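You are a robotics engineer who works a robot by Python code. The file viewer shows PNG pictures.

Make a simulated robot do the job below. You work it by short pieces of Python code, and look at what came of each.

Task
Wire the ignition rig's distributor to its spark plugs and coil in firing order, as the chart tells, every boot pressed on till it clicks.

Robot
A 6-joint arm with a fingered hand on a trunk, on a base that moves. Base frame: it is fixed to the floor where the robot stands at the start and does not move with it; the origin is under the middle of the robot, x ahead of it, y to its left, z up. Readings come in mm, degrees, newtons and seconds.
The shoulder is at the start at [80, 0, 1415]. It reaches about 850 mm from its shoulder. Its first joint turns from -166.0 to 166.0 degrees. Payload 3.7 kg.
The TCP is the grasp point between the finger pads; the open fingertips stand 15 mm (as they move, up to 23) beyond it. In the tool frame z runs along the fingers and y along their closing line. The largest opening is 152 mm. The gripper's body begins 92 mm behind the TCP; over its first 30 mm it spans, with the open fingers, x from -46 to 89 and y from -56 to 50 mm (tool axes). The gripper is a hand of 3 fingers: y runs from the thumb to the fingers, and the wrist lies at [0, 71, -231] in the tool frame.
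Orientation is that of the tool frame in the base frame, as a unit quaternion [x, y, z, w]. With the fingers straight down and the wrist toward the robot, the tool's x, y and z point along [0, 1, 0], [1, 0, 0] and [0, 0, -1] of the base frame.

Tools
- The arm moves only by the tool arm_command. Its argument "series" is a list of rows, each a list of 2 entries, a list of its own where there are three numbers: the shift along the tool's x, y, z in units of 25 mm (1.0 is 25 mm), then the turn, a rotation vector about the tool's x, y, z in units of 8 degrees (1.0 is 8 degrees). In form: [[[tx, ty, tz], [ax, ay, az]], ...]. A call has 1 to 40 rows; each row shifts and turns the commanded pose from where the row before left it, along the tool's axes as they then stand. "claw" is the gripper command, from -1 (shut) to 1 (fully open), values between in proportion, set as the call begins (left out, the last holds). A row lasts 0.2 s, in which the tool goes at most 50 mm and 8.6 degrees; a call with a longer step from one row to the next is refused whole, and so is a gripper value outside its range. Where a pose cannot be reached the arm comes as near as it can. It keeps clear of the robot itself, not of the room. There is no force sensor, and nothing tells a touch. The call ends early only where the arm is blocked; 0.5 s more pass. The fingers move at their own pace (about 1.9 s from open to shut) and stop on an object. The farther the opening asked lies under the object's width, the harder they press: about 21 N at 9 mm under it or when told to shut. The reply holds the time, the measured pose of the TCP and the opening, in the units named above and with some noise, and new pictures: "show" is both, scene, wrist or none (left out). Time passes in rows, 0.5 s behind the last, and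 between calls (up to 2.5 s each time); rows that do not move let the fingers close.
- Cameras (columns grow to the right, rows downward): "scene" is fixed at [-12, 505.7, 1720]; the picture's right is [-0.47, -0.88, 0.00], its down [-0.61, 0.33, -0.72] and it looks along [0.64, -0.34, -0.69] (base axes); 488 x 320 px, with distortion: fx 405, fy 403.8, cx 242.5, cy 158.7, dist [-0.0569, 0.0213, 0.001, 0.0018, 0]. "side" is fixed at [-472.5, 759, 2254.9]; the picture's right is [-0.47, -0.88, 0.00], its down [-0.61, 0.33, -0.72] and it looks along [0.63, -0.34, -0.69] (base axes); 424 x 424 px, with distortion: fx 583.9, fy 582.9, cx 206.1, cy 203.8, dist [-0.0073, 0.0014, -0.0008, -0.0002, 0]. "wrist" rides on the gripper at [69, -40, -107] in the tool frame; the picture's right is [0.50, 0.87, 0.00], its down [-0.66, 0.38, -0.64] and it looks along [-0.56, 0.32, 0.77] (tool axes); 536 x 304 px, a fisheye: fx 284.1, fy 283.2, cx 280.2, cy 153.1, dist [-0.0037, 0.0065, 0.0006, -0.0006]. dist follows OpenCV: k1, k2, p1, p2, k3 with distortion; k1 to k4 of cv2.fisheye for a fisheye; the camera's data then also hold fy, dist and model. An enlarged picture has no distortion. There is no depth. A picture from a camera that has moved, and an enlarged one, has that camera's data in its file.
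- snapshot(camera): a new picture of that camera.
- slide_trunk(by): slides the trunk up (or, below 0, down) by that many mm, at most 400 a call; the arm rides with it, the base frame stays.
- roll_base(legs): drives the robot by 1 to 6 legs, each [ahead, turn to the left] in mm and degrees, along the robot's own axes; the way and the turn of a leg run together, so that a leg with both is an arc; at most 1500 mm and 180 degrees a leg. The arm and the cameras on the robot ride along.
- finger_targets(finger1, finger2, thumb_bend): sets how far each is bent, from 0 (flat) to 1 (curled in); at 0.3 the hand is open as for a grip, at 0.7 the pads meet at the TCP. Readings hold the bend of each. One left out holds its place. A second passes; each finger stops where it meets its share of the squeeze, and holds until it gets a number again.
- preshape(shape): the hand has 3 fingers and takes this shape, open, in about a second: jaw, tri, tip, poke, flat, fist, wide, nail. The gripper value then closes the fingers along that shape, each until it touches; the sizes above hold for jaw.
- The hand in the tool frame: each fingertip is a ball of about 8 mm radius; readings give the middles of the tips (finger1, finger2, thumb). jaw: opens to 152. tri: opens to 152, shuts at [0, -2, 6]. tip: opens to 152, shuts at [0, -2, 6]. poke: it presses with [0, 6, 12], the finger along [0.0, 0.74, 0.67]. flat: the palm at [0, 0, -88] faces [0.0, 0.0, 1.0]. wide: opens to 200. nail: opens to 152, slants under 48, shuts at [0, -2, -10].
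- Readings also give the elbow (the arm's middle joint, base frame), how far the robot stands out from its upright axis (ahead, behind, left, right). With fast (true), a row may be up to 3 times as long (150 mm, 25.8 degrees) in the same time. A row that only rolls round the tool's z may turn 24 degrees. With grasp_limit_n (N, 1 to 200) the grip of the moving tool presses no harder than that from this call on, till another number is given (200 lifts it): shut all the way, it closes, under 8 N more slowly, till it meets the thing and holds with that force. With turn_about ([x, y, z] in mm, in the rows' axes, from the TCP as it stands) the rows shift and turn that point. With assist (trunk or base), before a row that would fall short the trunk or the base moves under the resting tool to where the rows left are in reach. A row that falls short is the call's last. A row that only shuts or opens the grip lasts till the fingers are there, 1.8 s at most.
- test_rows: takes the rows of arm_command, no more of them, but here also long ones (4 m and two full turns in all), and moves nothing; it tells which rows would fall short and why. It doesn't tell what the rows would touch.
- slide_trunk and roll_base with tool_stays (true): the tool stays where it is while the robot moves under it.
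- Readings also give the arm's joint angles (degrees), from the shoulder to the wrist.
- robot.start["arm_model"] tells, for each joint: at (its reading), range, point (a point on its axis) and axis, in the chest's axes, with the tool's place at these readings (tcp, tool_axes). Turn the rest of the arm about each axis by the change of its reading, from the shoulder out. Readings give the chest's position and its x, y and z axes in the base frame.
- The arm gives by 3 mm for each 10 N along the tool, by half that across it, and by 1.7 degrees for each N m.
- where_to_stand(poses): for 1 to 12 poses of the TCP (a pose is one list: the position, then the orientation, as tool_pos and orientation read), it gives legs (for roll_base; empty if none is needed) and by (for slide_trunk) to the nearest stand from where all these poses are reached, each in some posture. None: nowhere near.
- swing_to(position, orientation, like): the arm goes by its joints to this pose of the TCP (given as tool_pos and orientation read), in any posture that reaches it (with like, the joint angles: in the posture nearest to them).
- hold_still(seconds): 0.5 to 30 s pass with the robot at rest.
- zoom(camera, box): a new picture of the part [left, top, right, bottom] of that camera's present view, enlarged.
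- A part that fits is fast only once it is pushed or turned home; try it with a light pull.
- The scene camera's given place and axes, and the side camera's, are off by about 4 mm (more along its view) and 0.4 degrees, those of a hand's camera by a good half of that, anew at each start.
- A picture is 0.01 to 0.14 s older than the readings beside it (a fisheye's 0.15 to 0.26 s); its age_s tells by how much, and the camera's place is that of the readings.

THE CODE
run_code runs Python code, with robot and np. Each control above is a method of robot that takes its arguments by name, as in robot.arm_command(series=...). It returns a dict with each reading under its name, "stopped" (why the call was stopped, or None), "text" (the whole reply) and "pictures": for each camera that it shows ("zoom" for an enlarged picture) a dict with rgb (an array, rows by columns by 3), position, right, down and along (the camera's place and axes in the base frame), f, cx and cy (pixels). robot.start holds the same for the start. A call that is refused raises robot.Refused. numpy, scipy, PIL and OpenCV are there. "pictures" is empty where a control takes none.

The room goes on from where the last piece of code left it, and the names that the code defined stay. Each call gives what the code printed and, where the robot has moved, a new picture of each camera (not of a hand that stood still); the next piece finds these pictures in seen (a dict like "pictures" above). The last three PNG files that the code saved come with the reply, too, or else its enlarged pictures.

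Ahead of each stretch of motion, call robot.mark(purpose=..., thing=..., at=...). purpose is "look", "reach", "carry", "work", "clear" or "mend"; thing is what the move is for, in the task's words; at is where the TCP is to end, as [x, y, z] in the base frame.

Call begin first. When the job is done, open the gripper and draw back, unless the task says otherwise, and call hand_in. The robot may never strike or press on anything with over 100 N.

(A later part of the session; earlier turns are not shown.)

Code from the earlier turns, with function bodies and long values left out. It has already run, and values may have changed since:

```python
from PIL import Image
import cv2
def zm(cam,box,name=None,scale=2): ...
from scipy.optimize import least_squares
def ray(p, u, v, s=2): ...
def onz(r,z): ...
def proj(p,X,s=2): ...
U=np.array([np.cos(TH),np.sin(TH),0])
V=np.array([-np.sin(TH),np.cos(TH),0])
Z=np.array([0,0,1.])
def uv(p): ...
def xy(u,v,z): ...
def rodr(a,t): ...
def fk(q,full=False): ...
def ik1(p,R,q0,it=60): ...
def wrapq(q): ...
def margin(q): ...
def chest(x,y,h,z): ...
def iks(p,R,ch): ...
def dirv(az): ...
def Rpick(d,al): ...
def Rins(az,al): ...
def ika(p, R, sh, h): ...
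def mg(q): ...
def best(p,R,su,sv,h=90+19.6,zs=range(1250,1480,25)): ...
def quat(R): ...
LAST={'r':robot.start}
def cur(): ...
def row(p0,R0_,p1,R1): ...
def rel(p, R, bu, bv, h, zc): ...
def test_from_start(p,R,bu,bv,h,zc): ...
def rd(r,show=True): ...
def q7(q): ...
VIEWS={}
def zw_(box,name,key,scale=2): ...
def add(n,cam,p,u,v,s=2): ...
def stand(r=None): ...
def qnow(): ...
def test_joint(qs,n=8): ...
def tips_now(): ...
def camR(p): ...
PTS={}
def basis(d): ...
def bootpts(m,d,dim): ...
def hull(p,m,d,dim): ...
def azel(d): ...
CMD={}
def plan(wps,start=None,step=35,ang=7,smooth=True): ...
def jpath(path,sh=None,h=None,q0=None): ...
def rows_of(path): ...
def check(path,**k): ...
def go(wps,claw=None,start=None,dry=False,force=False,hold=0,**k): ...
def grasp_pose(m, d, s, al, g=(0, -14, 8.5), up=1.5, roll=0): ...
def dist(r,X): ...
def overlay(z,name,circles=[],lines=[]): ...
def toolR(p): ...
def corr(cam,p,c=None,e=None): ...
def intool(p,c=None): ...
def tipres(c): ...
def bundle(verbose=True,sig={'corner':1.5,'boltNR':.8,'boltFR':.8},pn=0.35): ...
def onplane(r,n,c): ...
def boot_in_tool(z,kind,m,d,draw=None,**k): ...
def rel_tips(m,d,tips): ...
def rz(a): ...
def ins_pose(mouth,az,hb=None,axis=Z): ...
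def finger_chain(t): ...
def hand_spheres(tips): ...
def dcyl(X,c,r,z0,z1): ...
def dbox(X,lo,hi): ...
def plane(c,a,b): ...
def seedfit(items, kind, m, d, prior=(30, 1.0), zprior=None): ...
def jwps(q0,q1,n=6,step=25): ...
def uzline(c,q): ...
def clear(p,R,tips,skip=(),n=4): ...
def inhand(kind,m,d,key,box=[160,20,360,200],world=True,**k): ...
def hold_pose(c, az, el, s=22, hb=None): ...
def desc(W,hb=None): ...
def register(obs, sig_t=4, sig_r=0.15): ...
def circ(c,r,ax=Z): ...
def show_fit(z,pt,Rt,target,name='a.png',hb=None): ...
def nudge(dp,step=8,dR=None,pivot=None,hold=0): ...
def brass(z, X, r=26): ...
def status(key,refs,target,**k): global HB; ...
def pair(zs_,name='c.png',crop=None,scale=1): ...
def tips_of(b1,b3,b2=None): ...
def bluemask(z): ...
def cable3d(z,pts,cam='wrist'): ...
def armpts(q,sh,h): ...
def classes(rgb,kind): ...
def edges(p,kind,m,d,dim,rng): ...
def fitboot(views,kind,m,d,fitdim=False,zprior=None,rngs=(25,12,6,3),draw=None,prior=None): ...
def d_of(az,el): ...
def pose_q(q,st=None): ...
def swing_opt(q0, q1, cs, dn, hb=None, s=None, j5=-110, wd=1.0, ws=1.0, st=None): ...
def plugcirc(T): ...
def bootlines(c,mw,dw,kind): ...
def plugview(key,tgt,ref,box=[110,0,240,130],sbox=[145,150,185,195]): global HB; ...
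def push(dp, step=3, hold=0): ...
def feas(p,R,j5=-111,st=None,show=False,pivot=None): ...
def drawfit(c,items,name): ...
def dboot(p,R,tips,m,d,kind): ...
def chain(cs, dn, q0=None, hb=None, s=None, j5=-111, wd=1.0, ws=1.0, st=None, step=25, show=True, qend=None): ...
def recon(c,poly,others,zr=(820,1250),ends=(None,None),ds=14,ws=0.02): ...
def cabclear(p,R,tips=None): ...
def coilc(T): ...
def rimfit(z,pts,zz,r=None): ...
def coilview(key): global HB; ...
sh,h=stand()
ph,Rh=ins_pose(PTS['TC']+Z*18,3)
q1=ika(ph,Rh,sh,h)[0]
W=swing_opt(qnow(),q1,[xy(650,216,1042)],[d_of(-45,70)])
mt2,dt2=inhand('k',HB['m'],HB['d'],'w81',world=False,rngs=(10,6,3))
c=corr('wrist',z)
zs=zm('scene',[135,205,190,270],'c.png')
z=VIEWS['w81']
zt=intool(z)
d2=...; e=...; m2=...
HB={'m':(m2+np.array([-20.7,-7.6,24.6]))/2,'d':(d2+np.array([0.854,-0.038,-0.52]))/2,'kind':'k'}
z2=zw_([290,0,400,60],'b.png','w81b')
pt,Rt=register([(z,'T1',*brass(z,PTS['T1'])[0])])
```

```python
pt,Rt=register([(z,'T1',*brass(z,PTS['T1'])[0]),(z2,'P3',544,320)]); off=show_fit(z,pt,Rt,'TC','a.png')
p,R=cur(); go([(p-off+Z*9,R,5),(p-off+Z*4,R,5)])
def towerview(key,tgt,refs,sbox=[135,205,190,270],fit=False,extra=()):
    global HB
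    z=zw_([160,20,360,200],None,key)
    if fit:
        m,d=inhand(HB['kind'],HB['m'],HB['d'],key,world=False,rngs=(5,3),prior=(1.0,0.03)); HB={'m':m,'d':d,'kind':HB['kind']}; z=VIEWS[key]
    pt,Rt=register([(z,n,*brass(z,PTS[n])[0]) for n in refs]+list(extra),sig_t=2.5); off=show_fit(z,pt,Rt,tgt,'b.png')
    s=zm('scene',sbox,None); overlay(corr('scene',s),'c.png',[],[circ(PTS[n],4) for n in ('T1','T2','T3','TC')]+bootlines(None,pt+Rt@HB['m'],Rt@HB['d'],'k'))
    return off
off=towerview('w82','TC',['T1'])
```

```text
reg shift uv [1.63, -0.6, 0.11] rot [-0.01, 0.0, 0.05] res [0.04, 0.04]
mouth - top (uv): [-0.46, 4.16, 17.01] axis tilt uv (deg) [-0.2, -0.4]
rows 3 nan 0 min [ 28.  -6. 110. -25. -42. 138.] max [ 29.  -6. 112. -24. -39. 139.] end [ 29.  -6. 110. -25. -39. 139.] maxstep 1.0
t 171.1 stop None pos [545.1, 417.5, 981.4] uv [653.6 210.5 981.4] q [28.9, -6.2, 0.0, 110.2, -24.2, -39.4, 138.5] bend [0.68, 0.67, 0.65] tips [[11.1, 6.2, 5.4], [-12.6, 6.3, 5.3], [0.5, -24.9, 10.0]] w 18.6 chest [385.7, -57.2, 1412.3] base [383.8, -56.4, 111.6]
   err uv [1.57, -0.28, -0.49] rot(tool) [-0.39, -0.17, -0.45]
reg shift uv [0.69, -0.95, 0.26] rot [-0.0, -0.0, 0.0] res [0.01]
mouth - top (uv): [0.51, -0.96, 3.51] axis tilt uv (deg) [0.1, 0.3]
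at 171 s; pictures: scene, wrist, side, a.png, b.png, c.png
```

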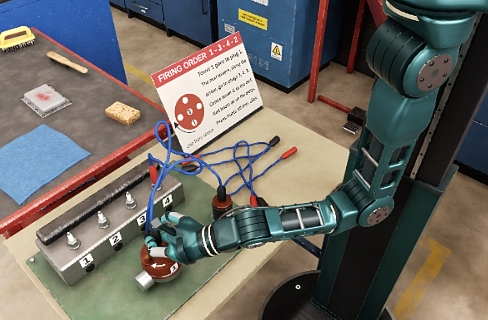

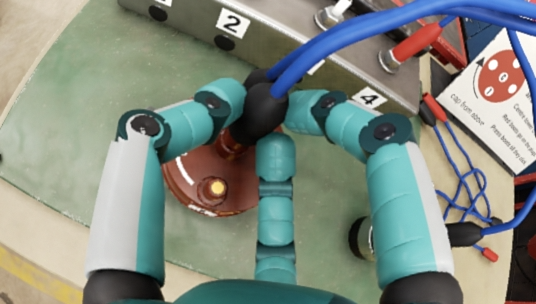

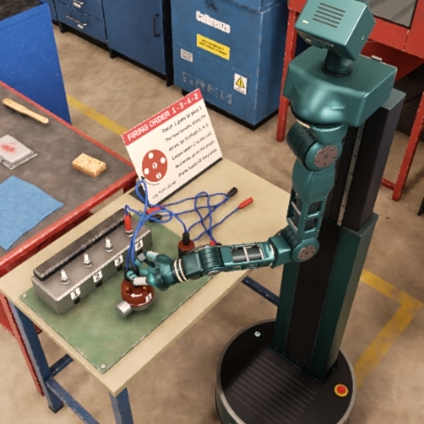

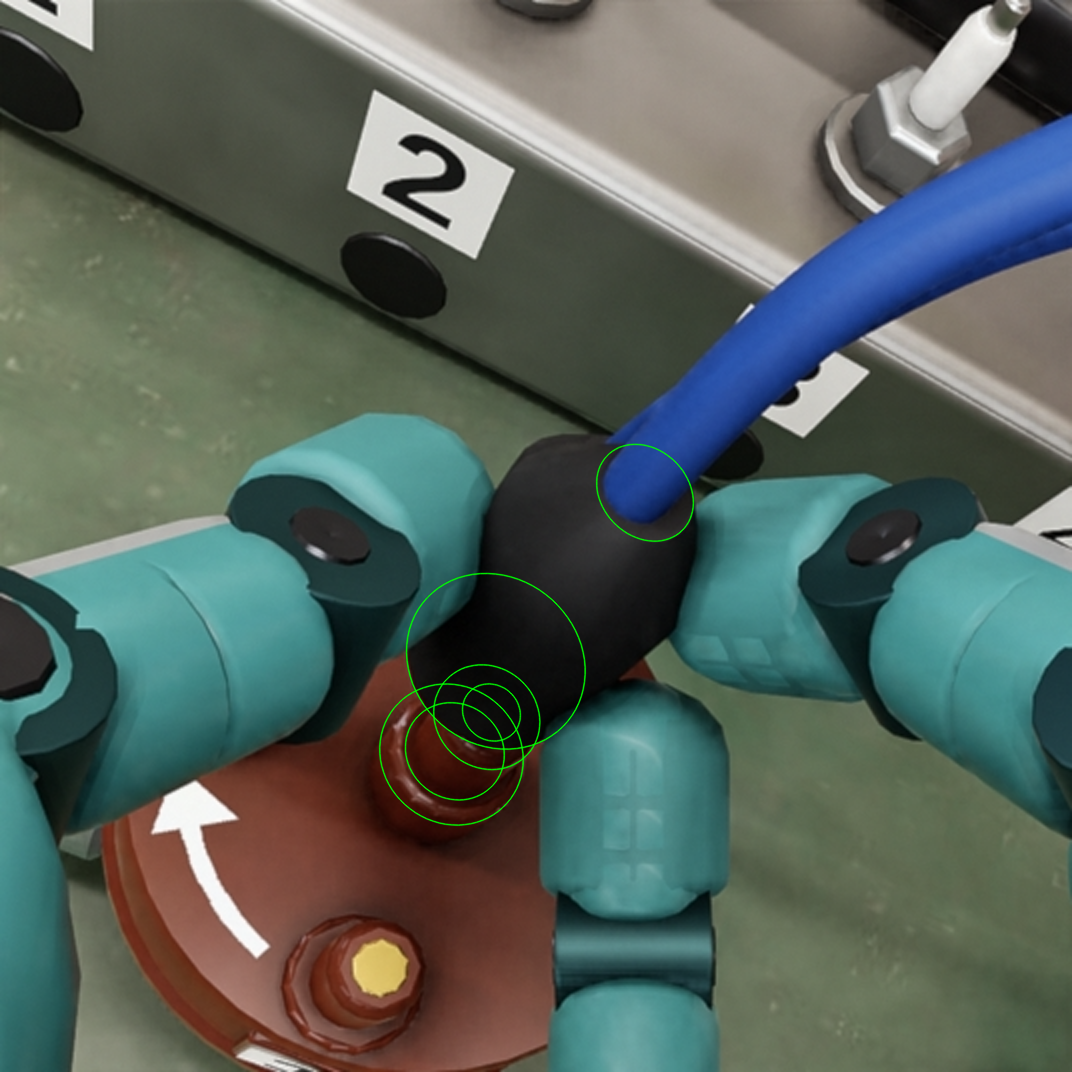

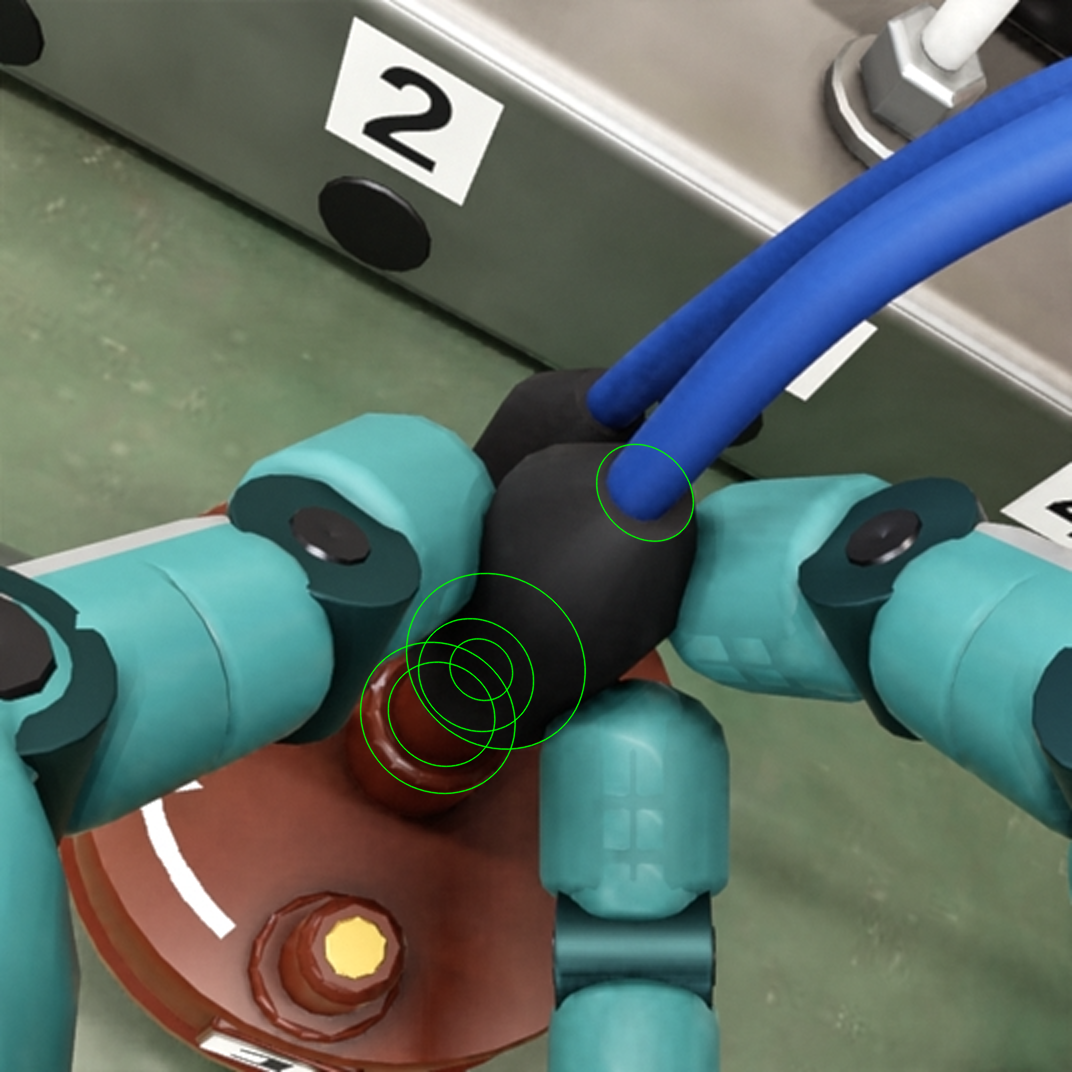

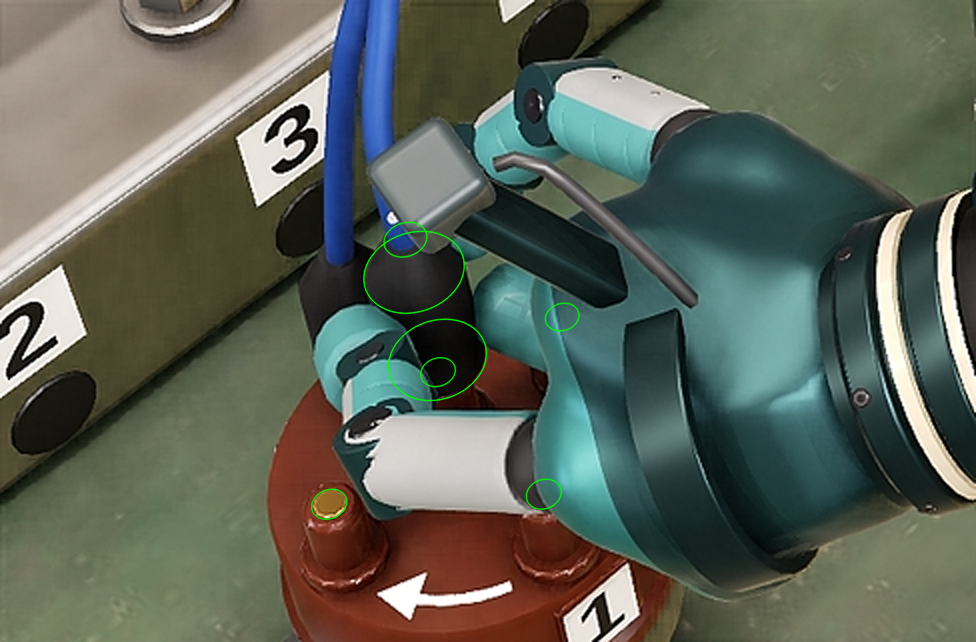

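```python
robot.mark(purpose='work',thing='black boot on centre tower C',at=(cur()[0]-Z*23).round().tolist())
lat=-off*np.array([1,1,0])
go([(CMD['p']+lat-Z*2.5,CMD['R'],3),(CMD['p']+lat-Z*14,CMD['R'],4)],start=(CMD['p'],CMD['R']))
off=towerview('w83','TC',['T1'],fit=True)
```

```text
rows 4 nan 0 min [ 28.  -6. 107. -27. -39. 139.] max [ 29.  -6. 110. -25. -36. 142.] end [ 28.  -6. 107. -27. -36. 142.] maxstep 1.0
t 172.2 stop None pos [545.1, 417.3, 972.5] uv [653.5 210.3 972.5] q [28.5, -6.2, 0.0, 107.6, -26.7, -36.9, 141.0] bend [0.68, 0.68, 0.65] tips [[11.1, 6.2, 5.4], [-10.6, 6.9, 6.3], [0.5, -24.9, 10.0]] w 18.6 chest [387.3, -58.7, 1414.5] base [383.8, -56.4, 111.6]
   err uv [2.01, -1.43, 4.61] rot(tool) [-0.09, 0.47, -0.24]
tool mouth [-19.7  -7.7  24.1] dir [0.843, -0.05, -0.535] lean 32.3 yaw -3.4 [(36, 21)] 0.19 | world [663.8 219.4 943.5] (163.8, 88.3)
tips (station, distance, depth) [[35.3, 15.7, 0.7], [16.5, 18.4, -10.2], [25.5, 16.0, -1.1]]
reg shift uv [0.14, 0.66, -0.07] rot [0.0, 0.0, -0.0] res [0.01]
mouth - top (uv): [0.57, 0.45, -5.01] axis tilt uv (deg) [-1.6, 0.5]
at 172 s; pictures: scene, wrist, side, a.png, b.png, c.png
```

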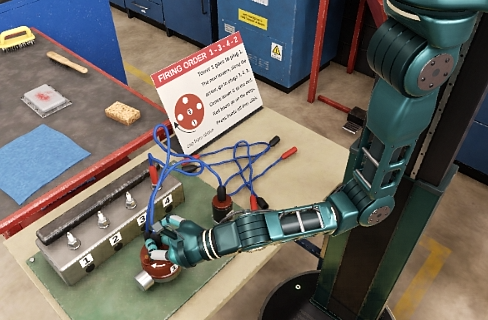

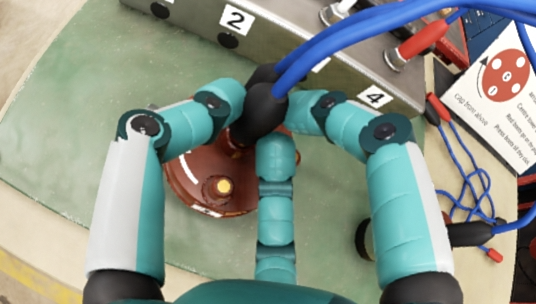

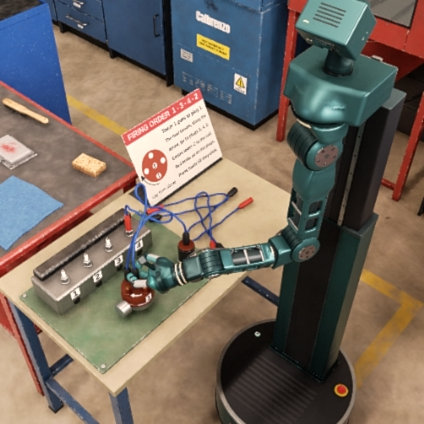

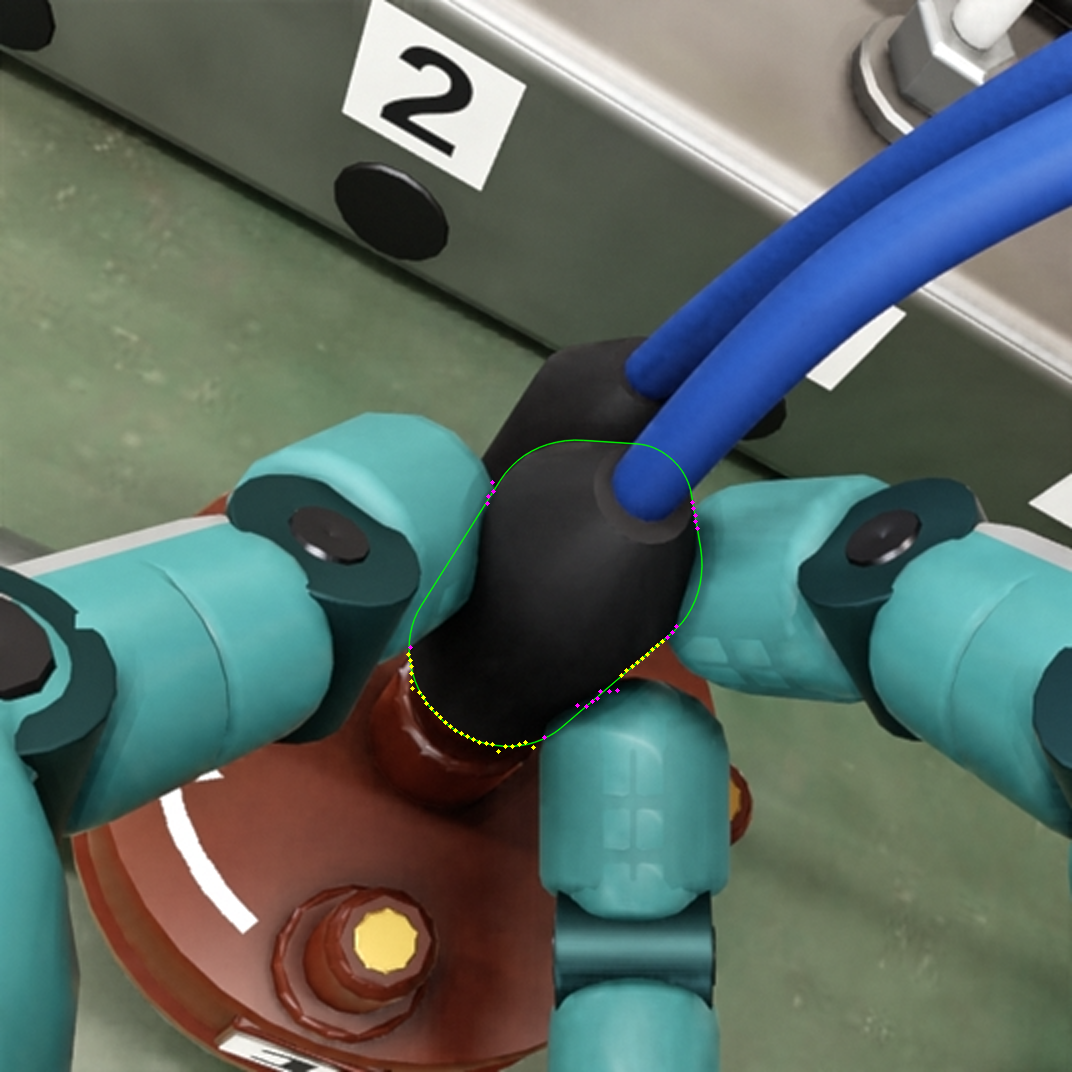

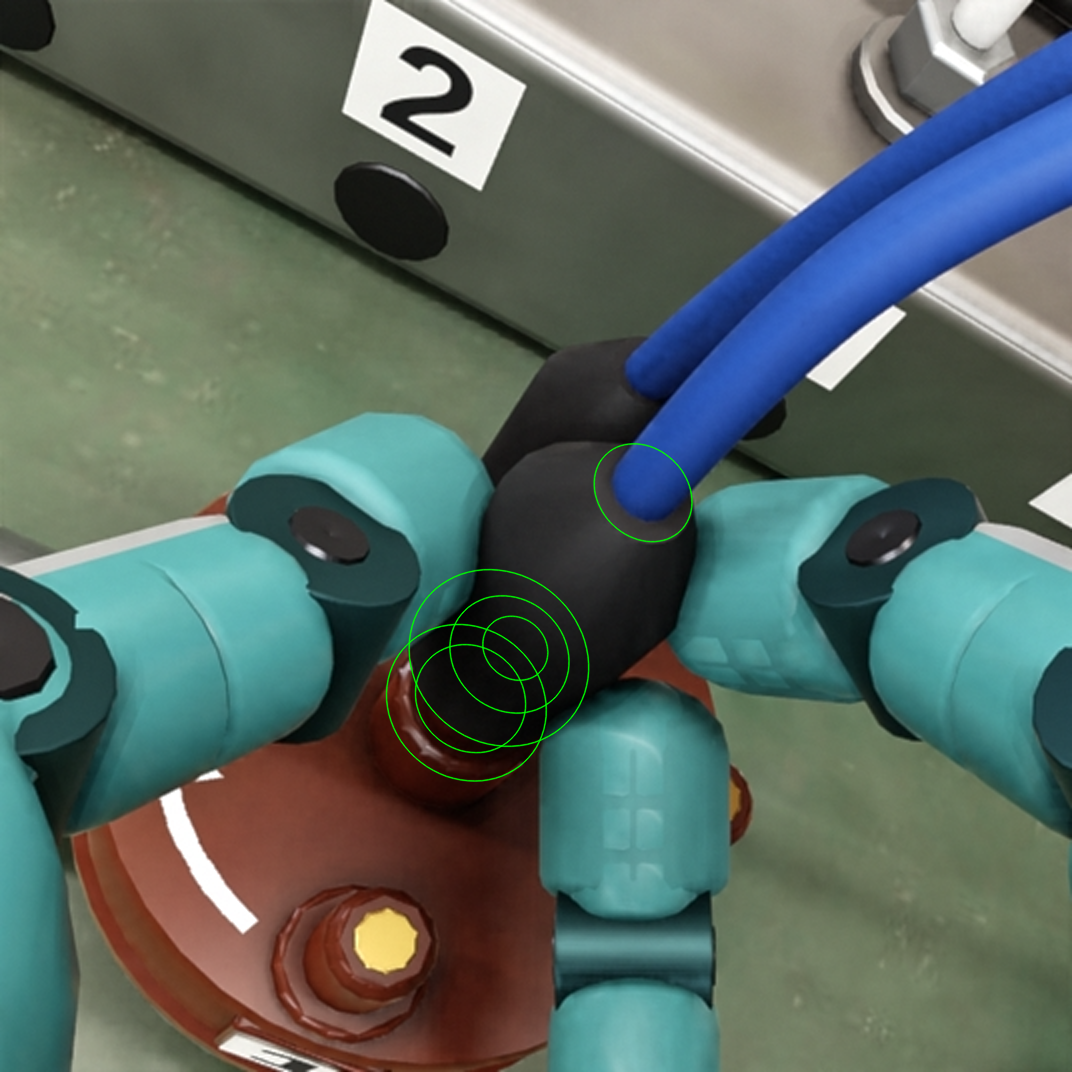

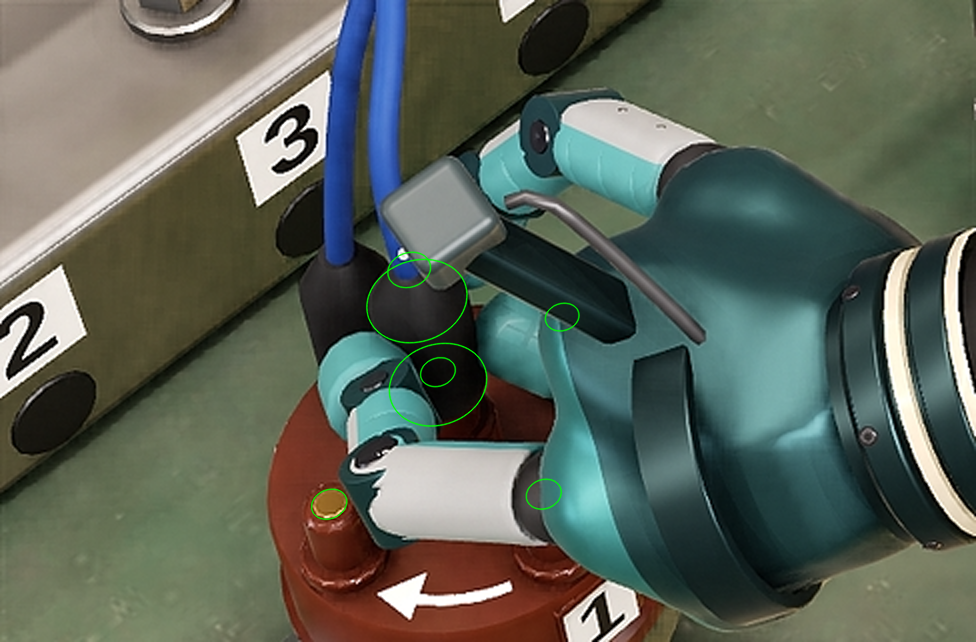

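```python
def gam(z,name,g=0.5):
    im=np.asarray(z['rgb'],float); Image.fromarray(cv2.resize((255*(im/255)**g).astype(np.uint8),None,fx=2,fy=2,interpolation=cv2.INTER_CUBIC)).save(name)
z=zw_([215,115,275,175],None,'w83b'); gam(z,'a.png',0.45)
s1=zm('scene',[146,236,168,256],None); gam(s1,'b.png'); s2=zm('side',[124,270,148,294],None); gam(s2,'c.png')
p,R=cur(); print(clear(p,R,LAST['r']['fingertips'],skip=('TC',)))
```

```text
{'T1': 18.0, 'T2': 19.0, 'T4': 24.1, 'T3': 28.7}
at 172 s; pictures: a.png, b.png, c.png
```

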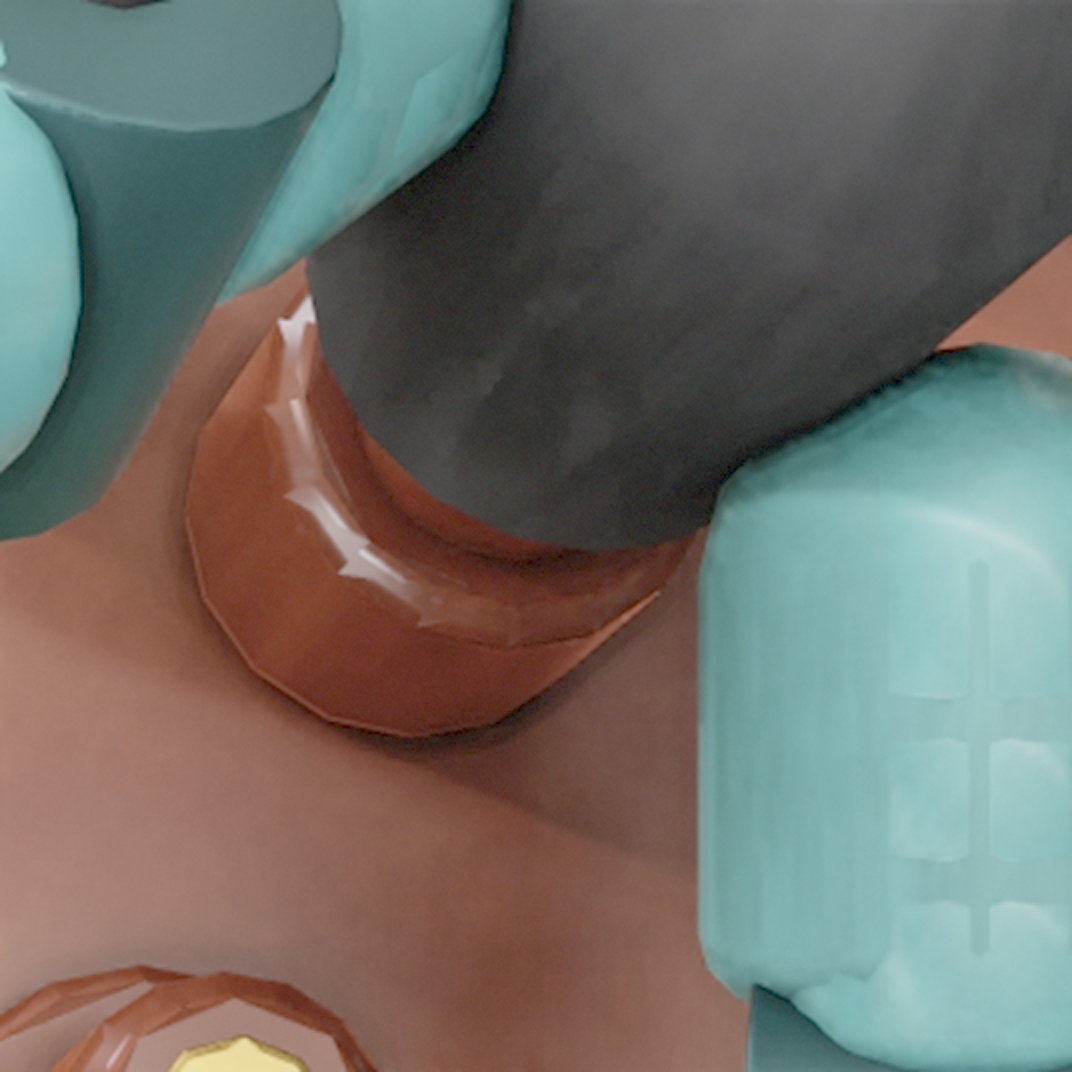

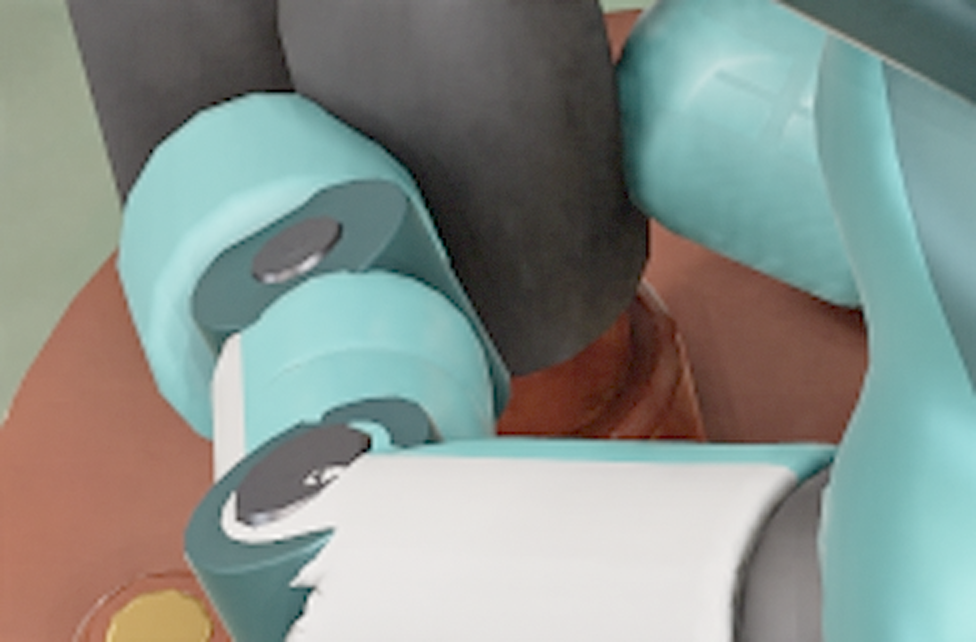

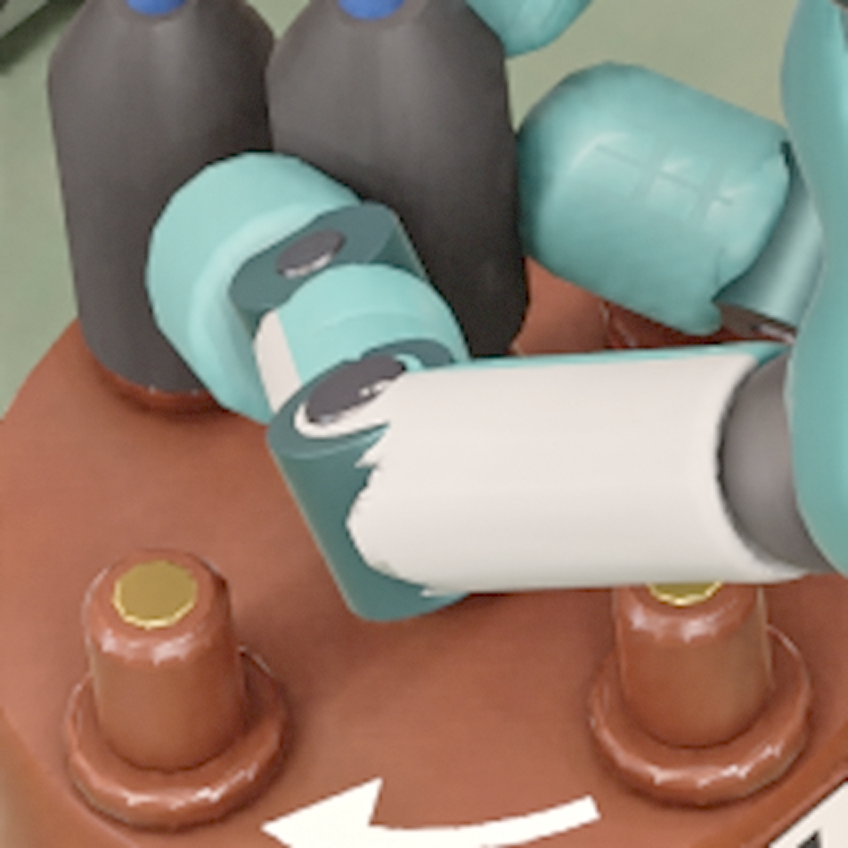

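```python
def circres(c,pts,cen,r,ax=Z):
    o=[]
    for a,b in pts:
        oo,dd=ray(c,a,b); X=oo+dd*((cen-oo)@ax)/(dd@ax); o.append(np.linalg.norm(X-cen)-r)
    return np.array(o)
T=PTS['TC']; cw=corr('wrist',VIEWS['w83b']); cs_=corr('scene',s1); c2=corr('side',s2)
Wm=[(308,262),(316,330),(352,415),(410,472),(500,527),(600,549),(660,543),(705,525)]
Wt=[(362,445),(385,490),(440,535),(500,558),(560,561)]; Wc=[(420,625),(510,647),(590,635),(655,595)]; Wb=[(186,520),(205,600),(250,670),(330,718),(415,736),(495,722)]
Sm=[(510,374),(560,364),(610,325),(645,265)]; St=[(637,372),(618,402),(585,422)]
def res(x):
    ow,os_,mo=x[:3],x[3:6],x[6:9]
    return np.r_[circres(cw,Wt,T-Z*19+ow,7.4)/0.15,circres(cw,Wc,T-Z*21+ow,x[9])/0.2,circres(cw,Wb,T-Z*36.8+ow,x[10])/0.2,circres(cw,Wm,T+mo+ow,11.15)/0.15,
      circres(cs_,St,T-Z*19+os_,7.4)/0.3,circres(cs_,Sm,T+mo+os_,11.15)/0.2,ow/1.5,os_/0.5,(x[9]-10.8)/0.3,(x[10]-11.3)/0.6,(mo-off)/3]
s=least_squares(res,np.r_[np.zeros(6),off,10.8,11.3]); sd=np.sqrt(np.diag(np.linalg.inv(s.jac.T@s.jac)))
print(uv(s.x[:3]),uv(s.x[3:6]),'mouth',uv(s.x[6:9]).round(2),sd[6:9],s.x[9:],s.cost)
```

```text
[ 0.8 -1.5 -0.5] [ 0.2 -0.7  0.3] mouth [-1.4  1.7 -2.2] [0.4 0.1 0.9] [10.7 10.9] 10.320638500738145
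at 172 s; pictures: none, as the robot has not moved
```

```python
z=VIEWS['w83']; pt,Rt=register([(z,'T1',*brass(z,PTS['T1'])[0])],sig_t=2.5)
true=s.x[6:9]; HB['m']=Rt.T@(T+true-pt); print(HB)
robot.mark(purpose='mend',thing='black boot caught on the rim of centre tower C',at=cur()[0].round().tolist())
go([(CMD['p']+Z*7,CMD['R'],4),(CMD['p']+Z*8-true*[1,1,0],CMD['R'],3)],start=(CMD['p'],CMD['R']))
off=towerview('w84','TC',['T1'])
```

```text
reg shift uv [0.14, 0.66, -0.07] rot [0.0, 0.0, -0.0] res [0.01]
{'m': array([-18.3,  -9.1,  21.1]), 'd': array([ 0.8, -0.1, -0.5]), 'kind': 'k'}
rows 3 nan 0 min [ 28.  -6. 107. -28. -37. 141.] max [ 28.  -6. 108. -26. -36. 143.] end [ 28.  -6. 108. -26. -37. 141.] maxstep 1.0
t 173.2 stop None pos [545.9, 416.7, 977.7] uv [654.1 209.4 977.7] q [29.2, -6.3, 0.0, 109.1, -24.4, -38.2, 138.9] bend [0.68, 0.67, 0.65] tips [[11.1, 6.2, 5.4], [-11.5, 6.8, 5.8], [0.5, -24.9, 10.0]] w 18.6 chest [385.9, -57.7, 1413.0] base [383.8, -56.4, 111.6]
   err uv [1.21, -0.53, 1.81] rot(tool) [-0.33, -0.23, -0.29]
reg shift uv [0.03, 1.12, -0.15] rot [0.0, 0.0, -0.0] res [0.01]
mouth - top (uv): [-1.21, 1.33, 2.78] axis tilt uv (deg) [-0.9, 0.6]
at 173 s; pictures: scene, wrist, side, b.png, c.png
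```

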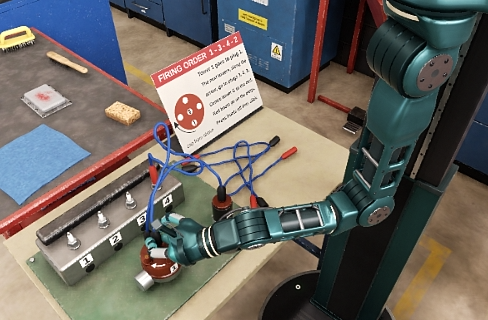

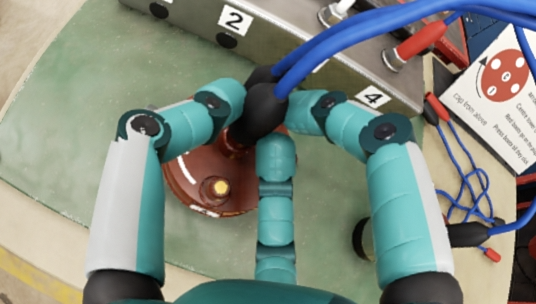

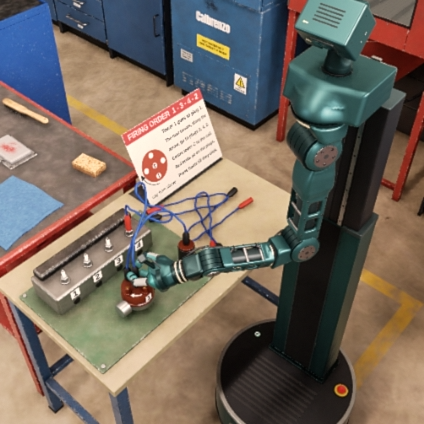

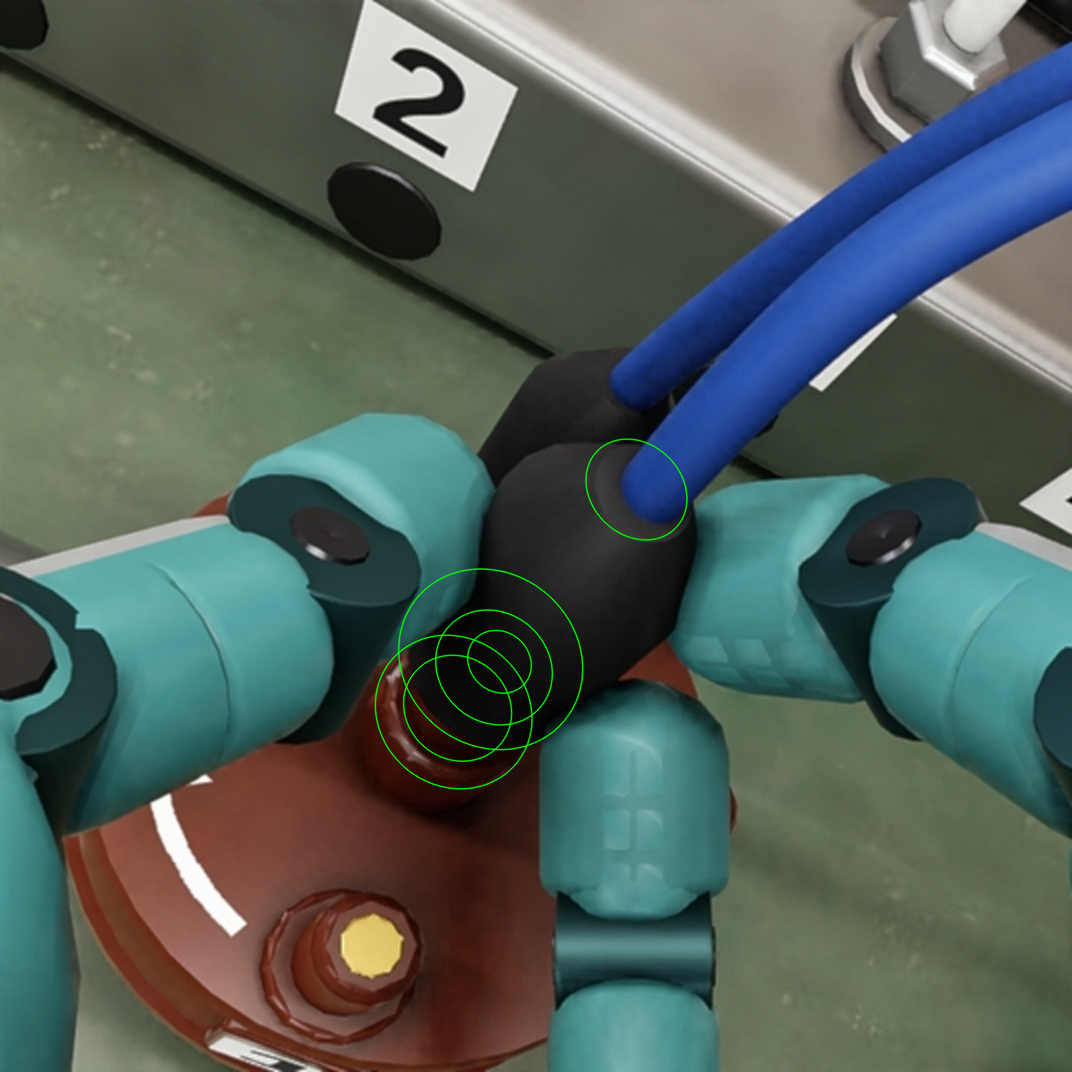

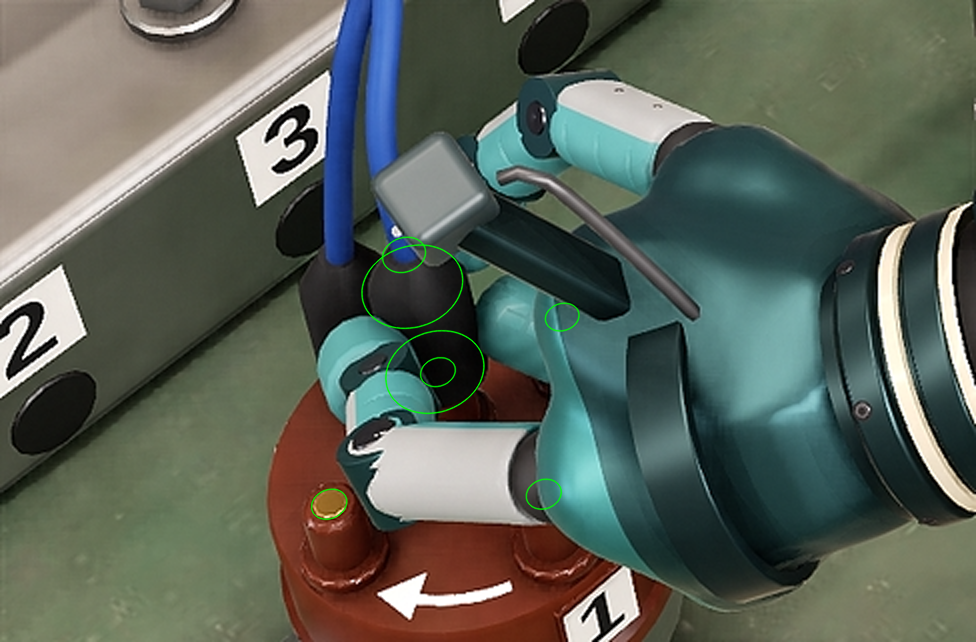

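```python
import inspect
np.set_printoptions(precision=2,suppress=True)
off=towerview('w85','TC',['T1'])
print(uv(off))
z=zm('wrist',[0,0,536,304],'a.png')
```

```text
reg shift uv [-0.0, 1.14, -0.16] rot [0.0, 0.0, -0.0] res [0.01]
mouth - top (uv): [-1.24, 1.34, 2.78] axis tilt uv (deg) [-0.9, 0.6]
[-1.24  1.34  2.78]
at 173 s; pictures: b.png, c.png, a.png
```

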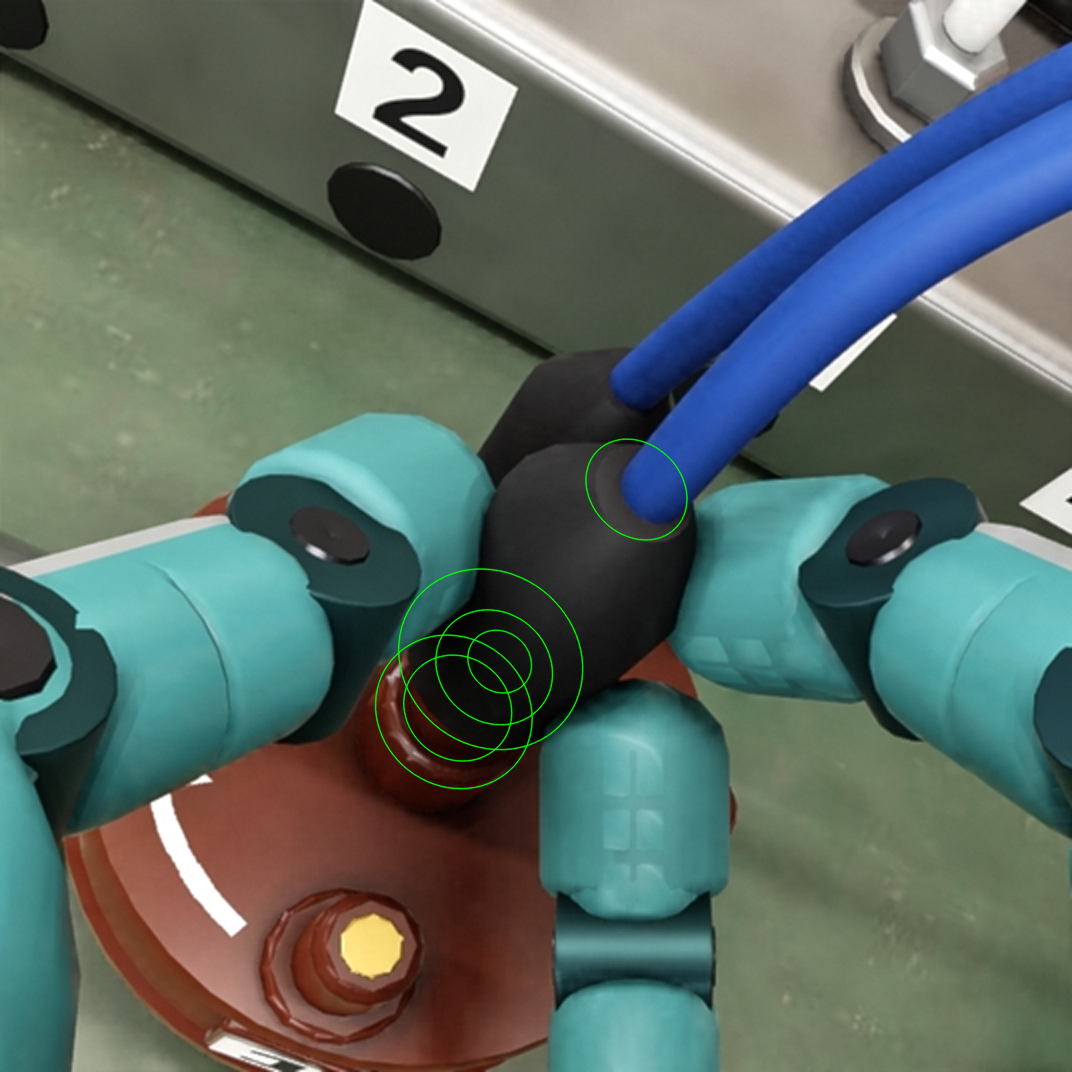

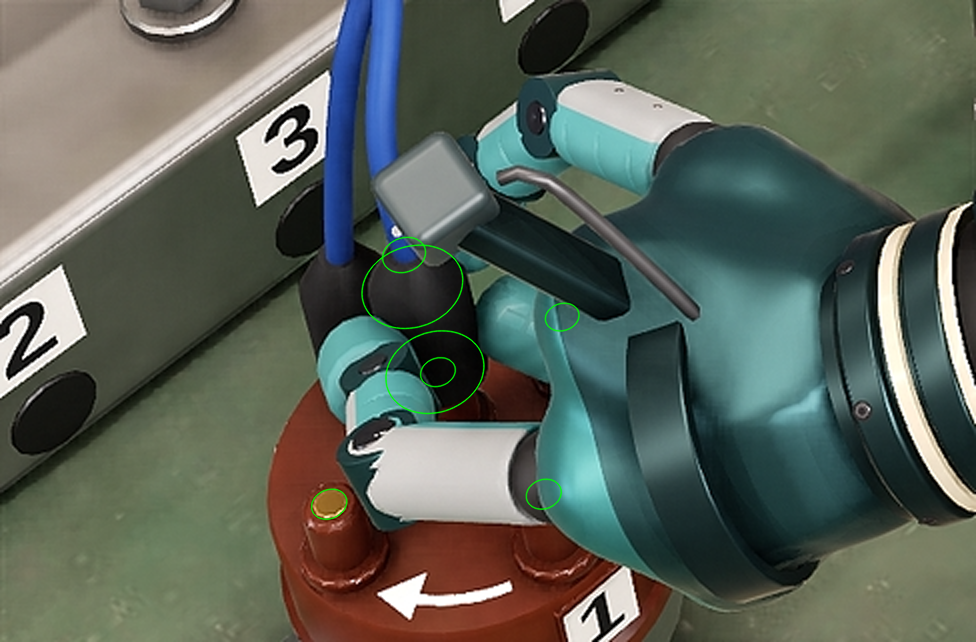

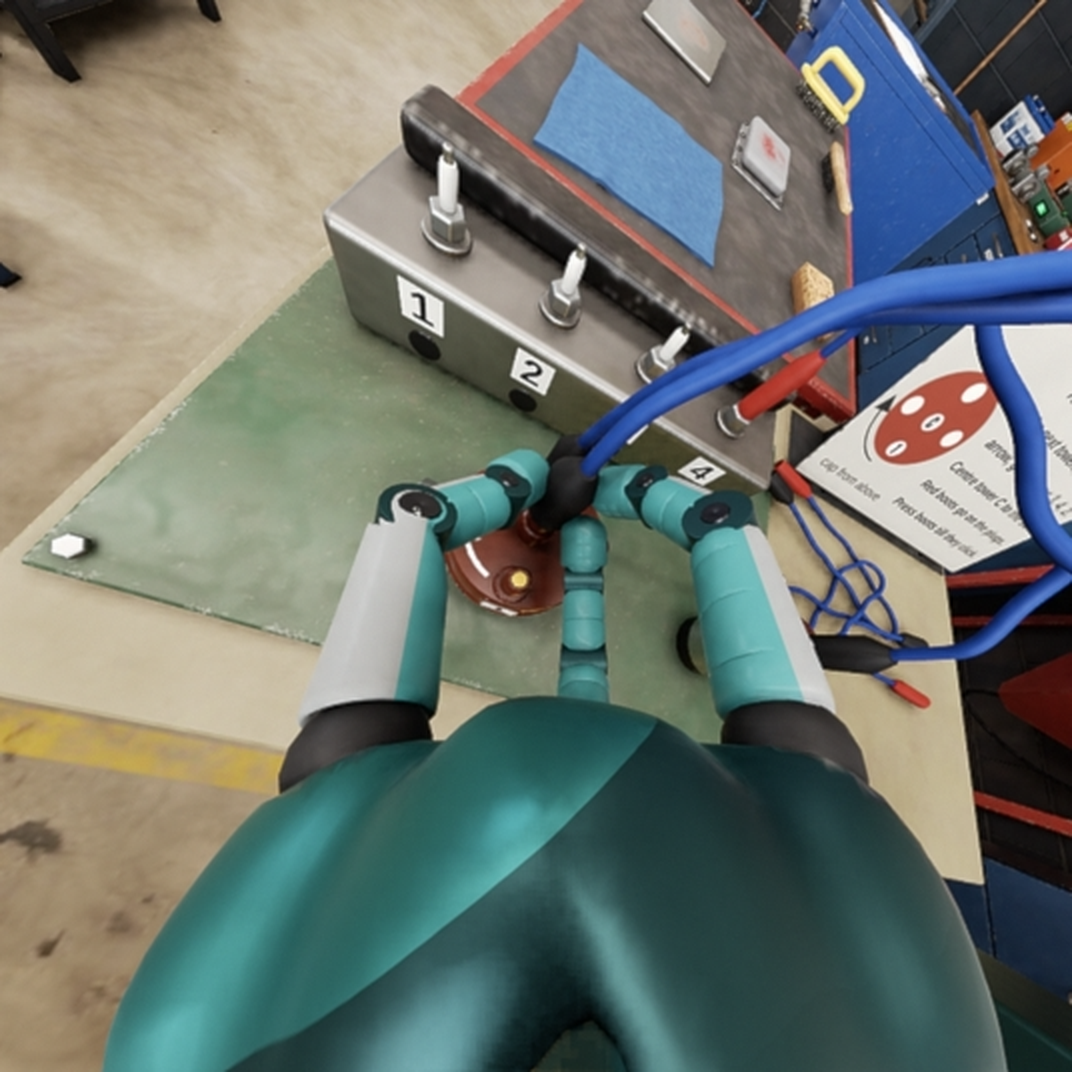

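```python
robot.mark(purpose='mend',thing='coil lead black boot onto centre tower',at=(CMD['p']+U*1.2-V*1.3).tolist())
push(U*1.2-V*1.3,hold=1)
off=towerview('w86','TC',['T1'])
```

```text
rows 1 nan 0 min [ 29.  -7. 109. -25. -38. 140.] max [ 29.  -6. 109. -25. -37. 140.] end [ 29.  -7. 109. -25. -37. 140.] maxstep 1.0
t 173.6 stop None pos [548.1, 415.4, 975.7] uv [655.69 207.47 975.7 ] q [29.4, -6.4, 0.0, 109.2, -24.1, -38.1, 138.6] bend [0.68, 0.67, 0.65] tips [[11.1, 6.2, 5.4], [-11.5, 6.8, 5.8], [0.5, -24.9, 10.0]] w 18.6 chest [386.0, -57.4, 1413.1] base [383.8, -56.4, 111.6]
   err uv [1.65, -1.19, -0.19] rot(tool) [-0.39, -0.17, -0.45]
reg shift uv [-0.12, 1.24, -0.19] rot [0.0, 0.0, -0.0] res [0.01]
mouth - top (uv): [0.31, -0.5, 0.77] axis tilt uv (deg) [-1.0, 0.6]
at 174 s; pictures: scene, wrist, side, b.png, c.png
```

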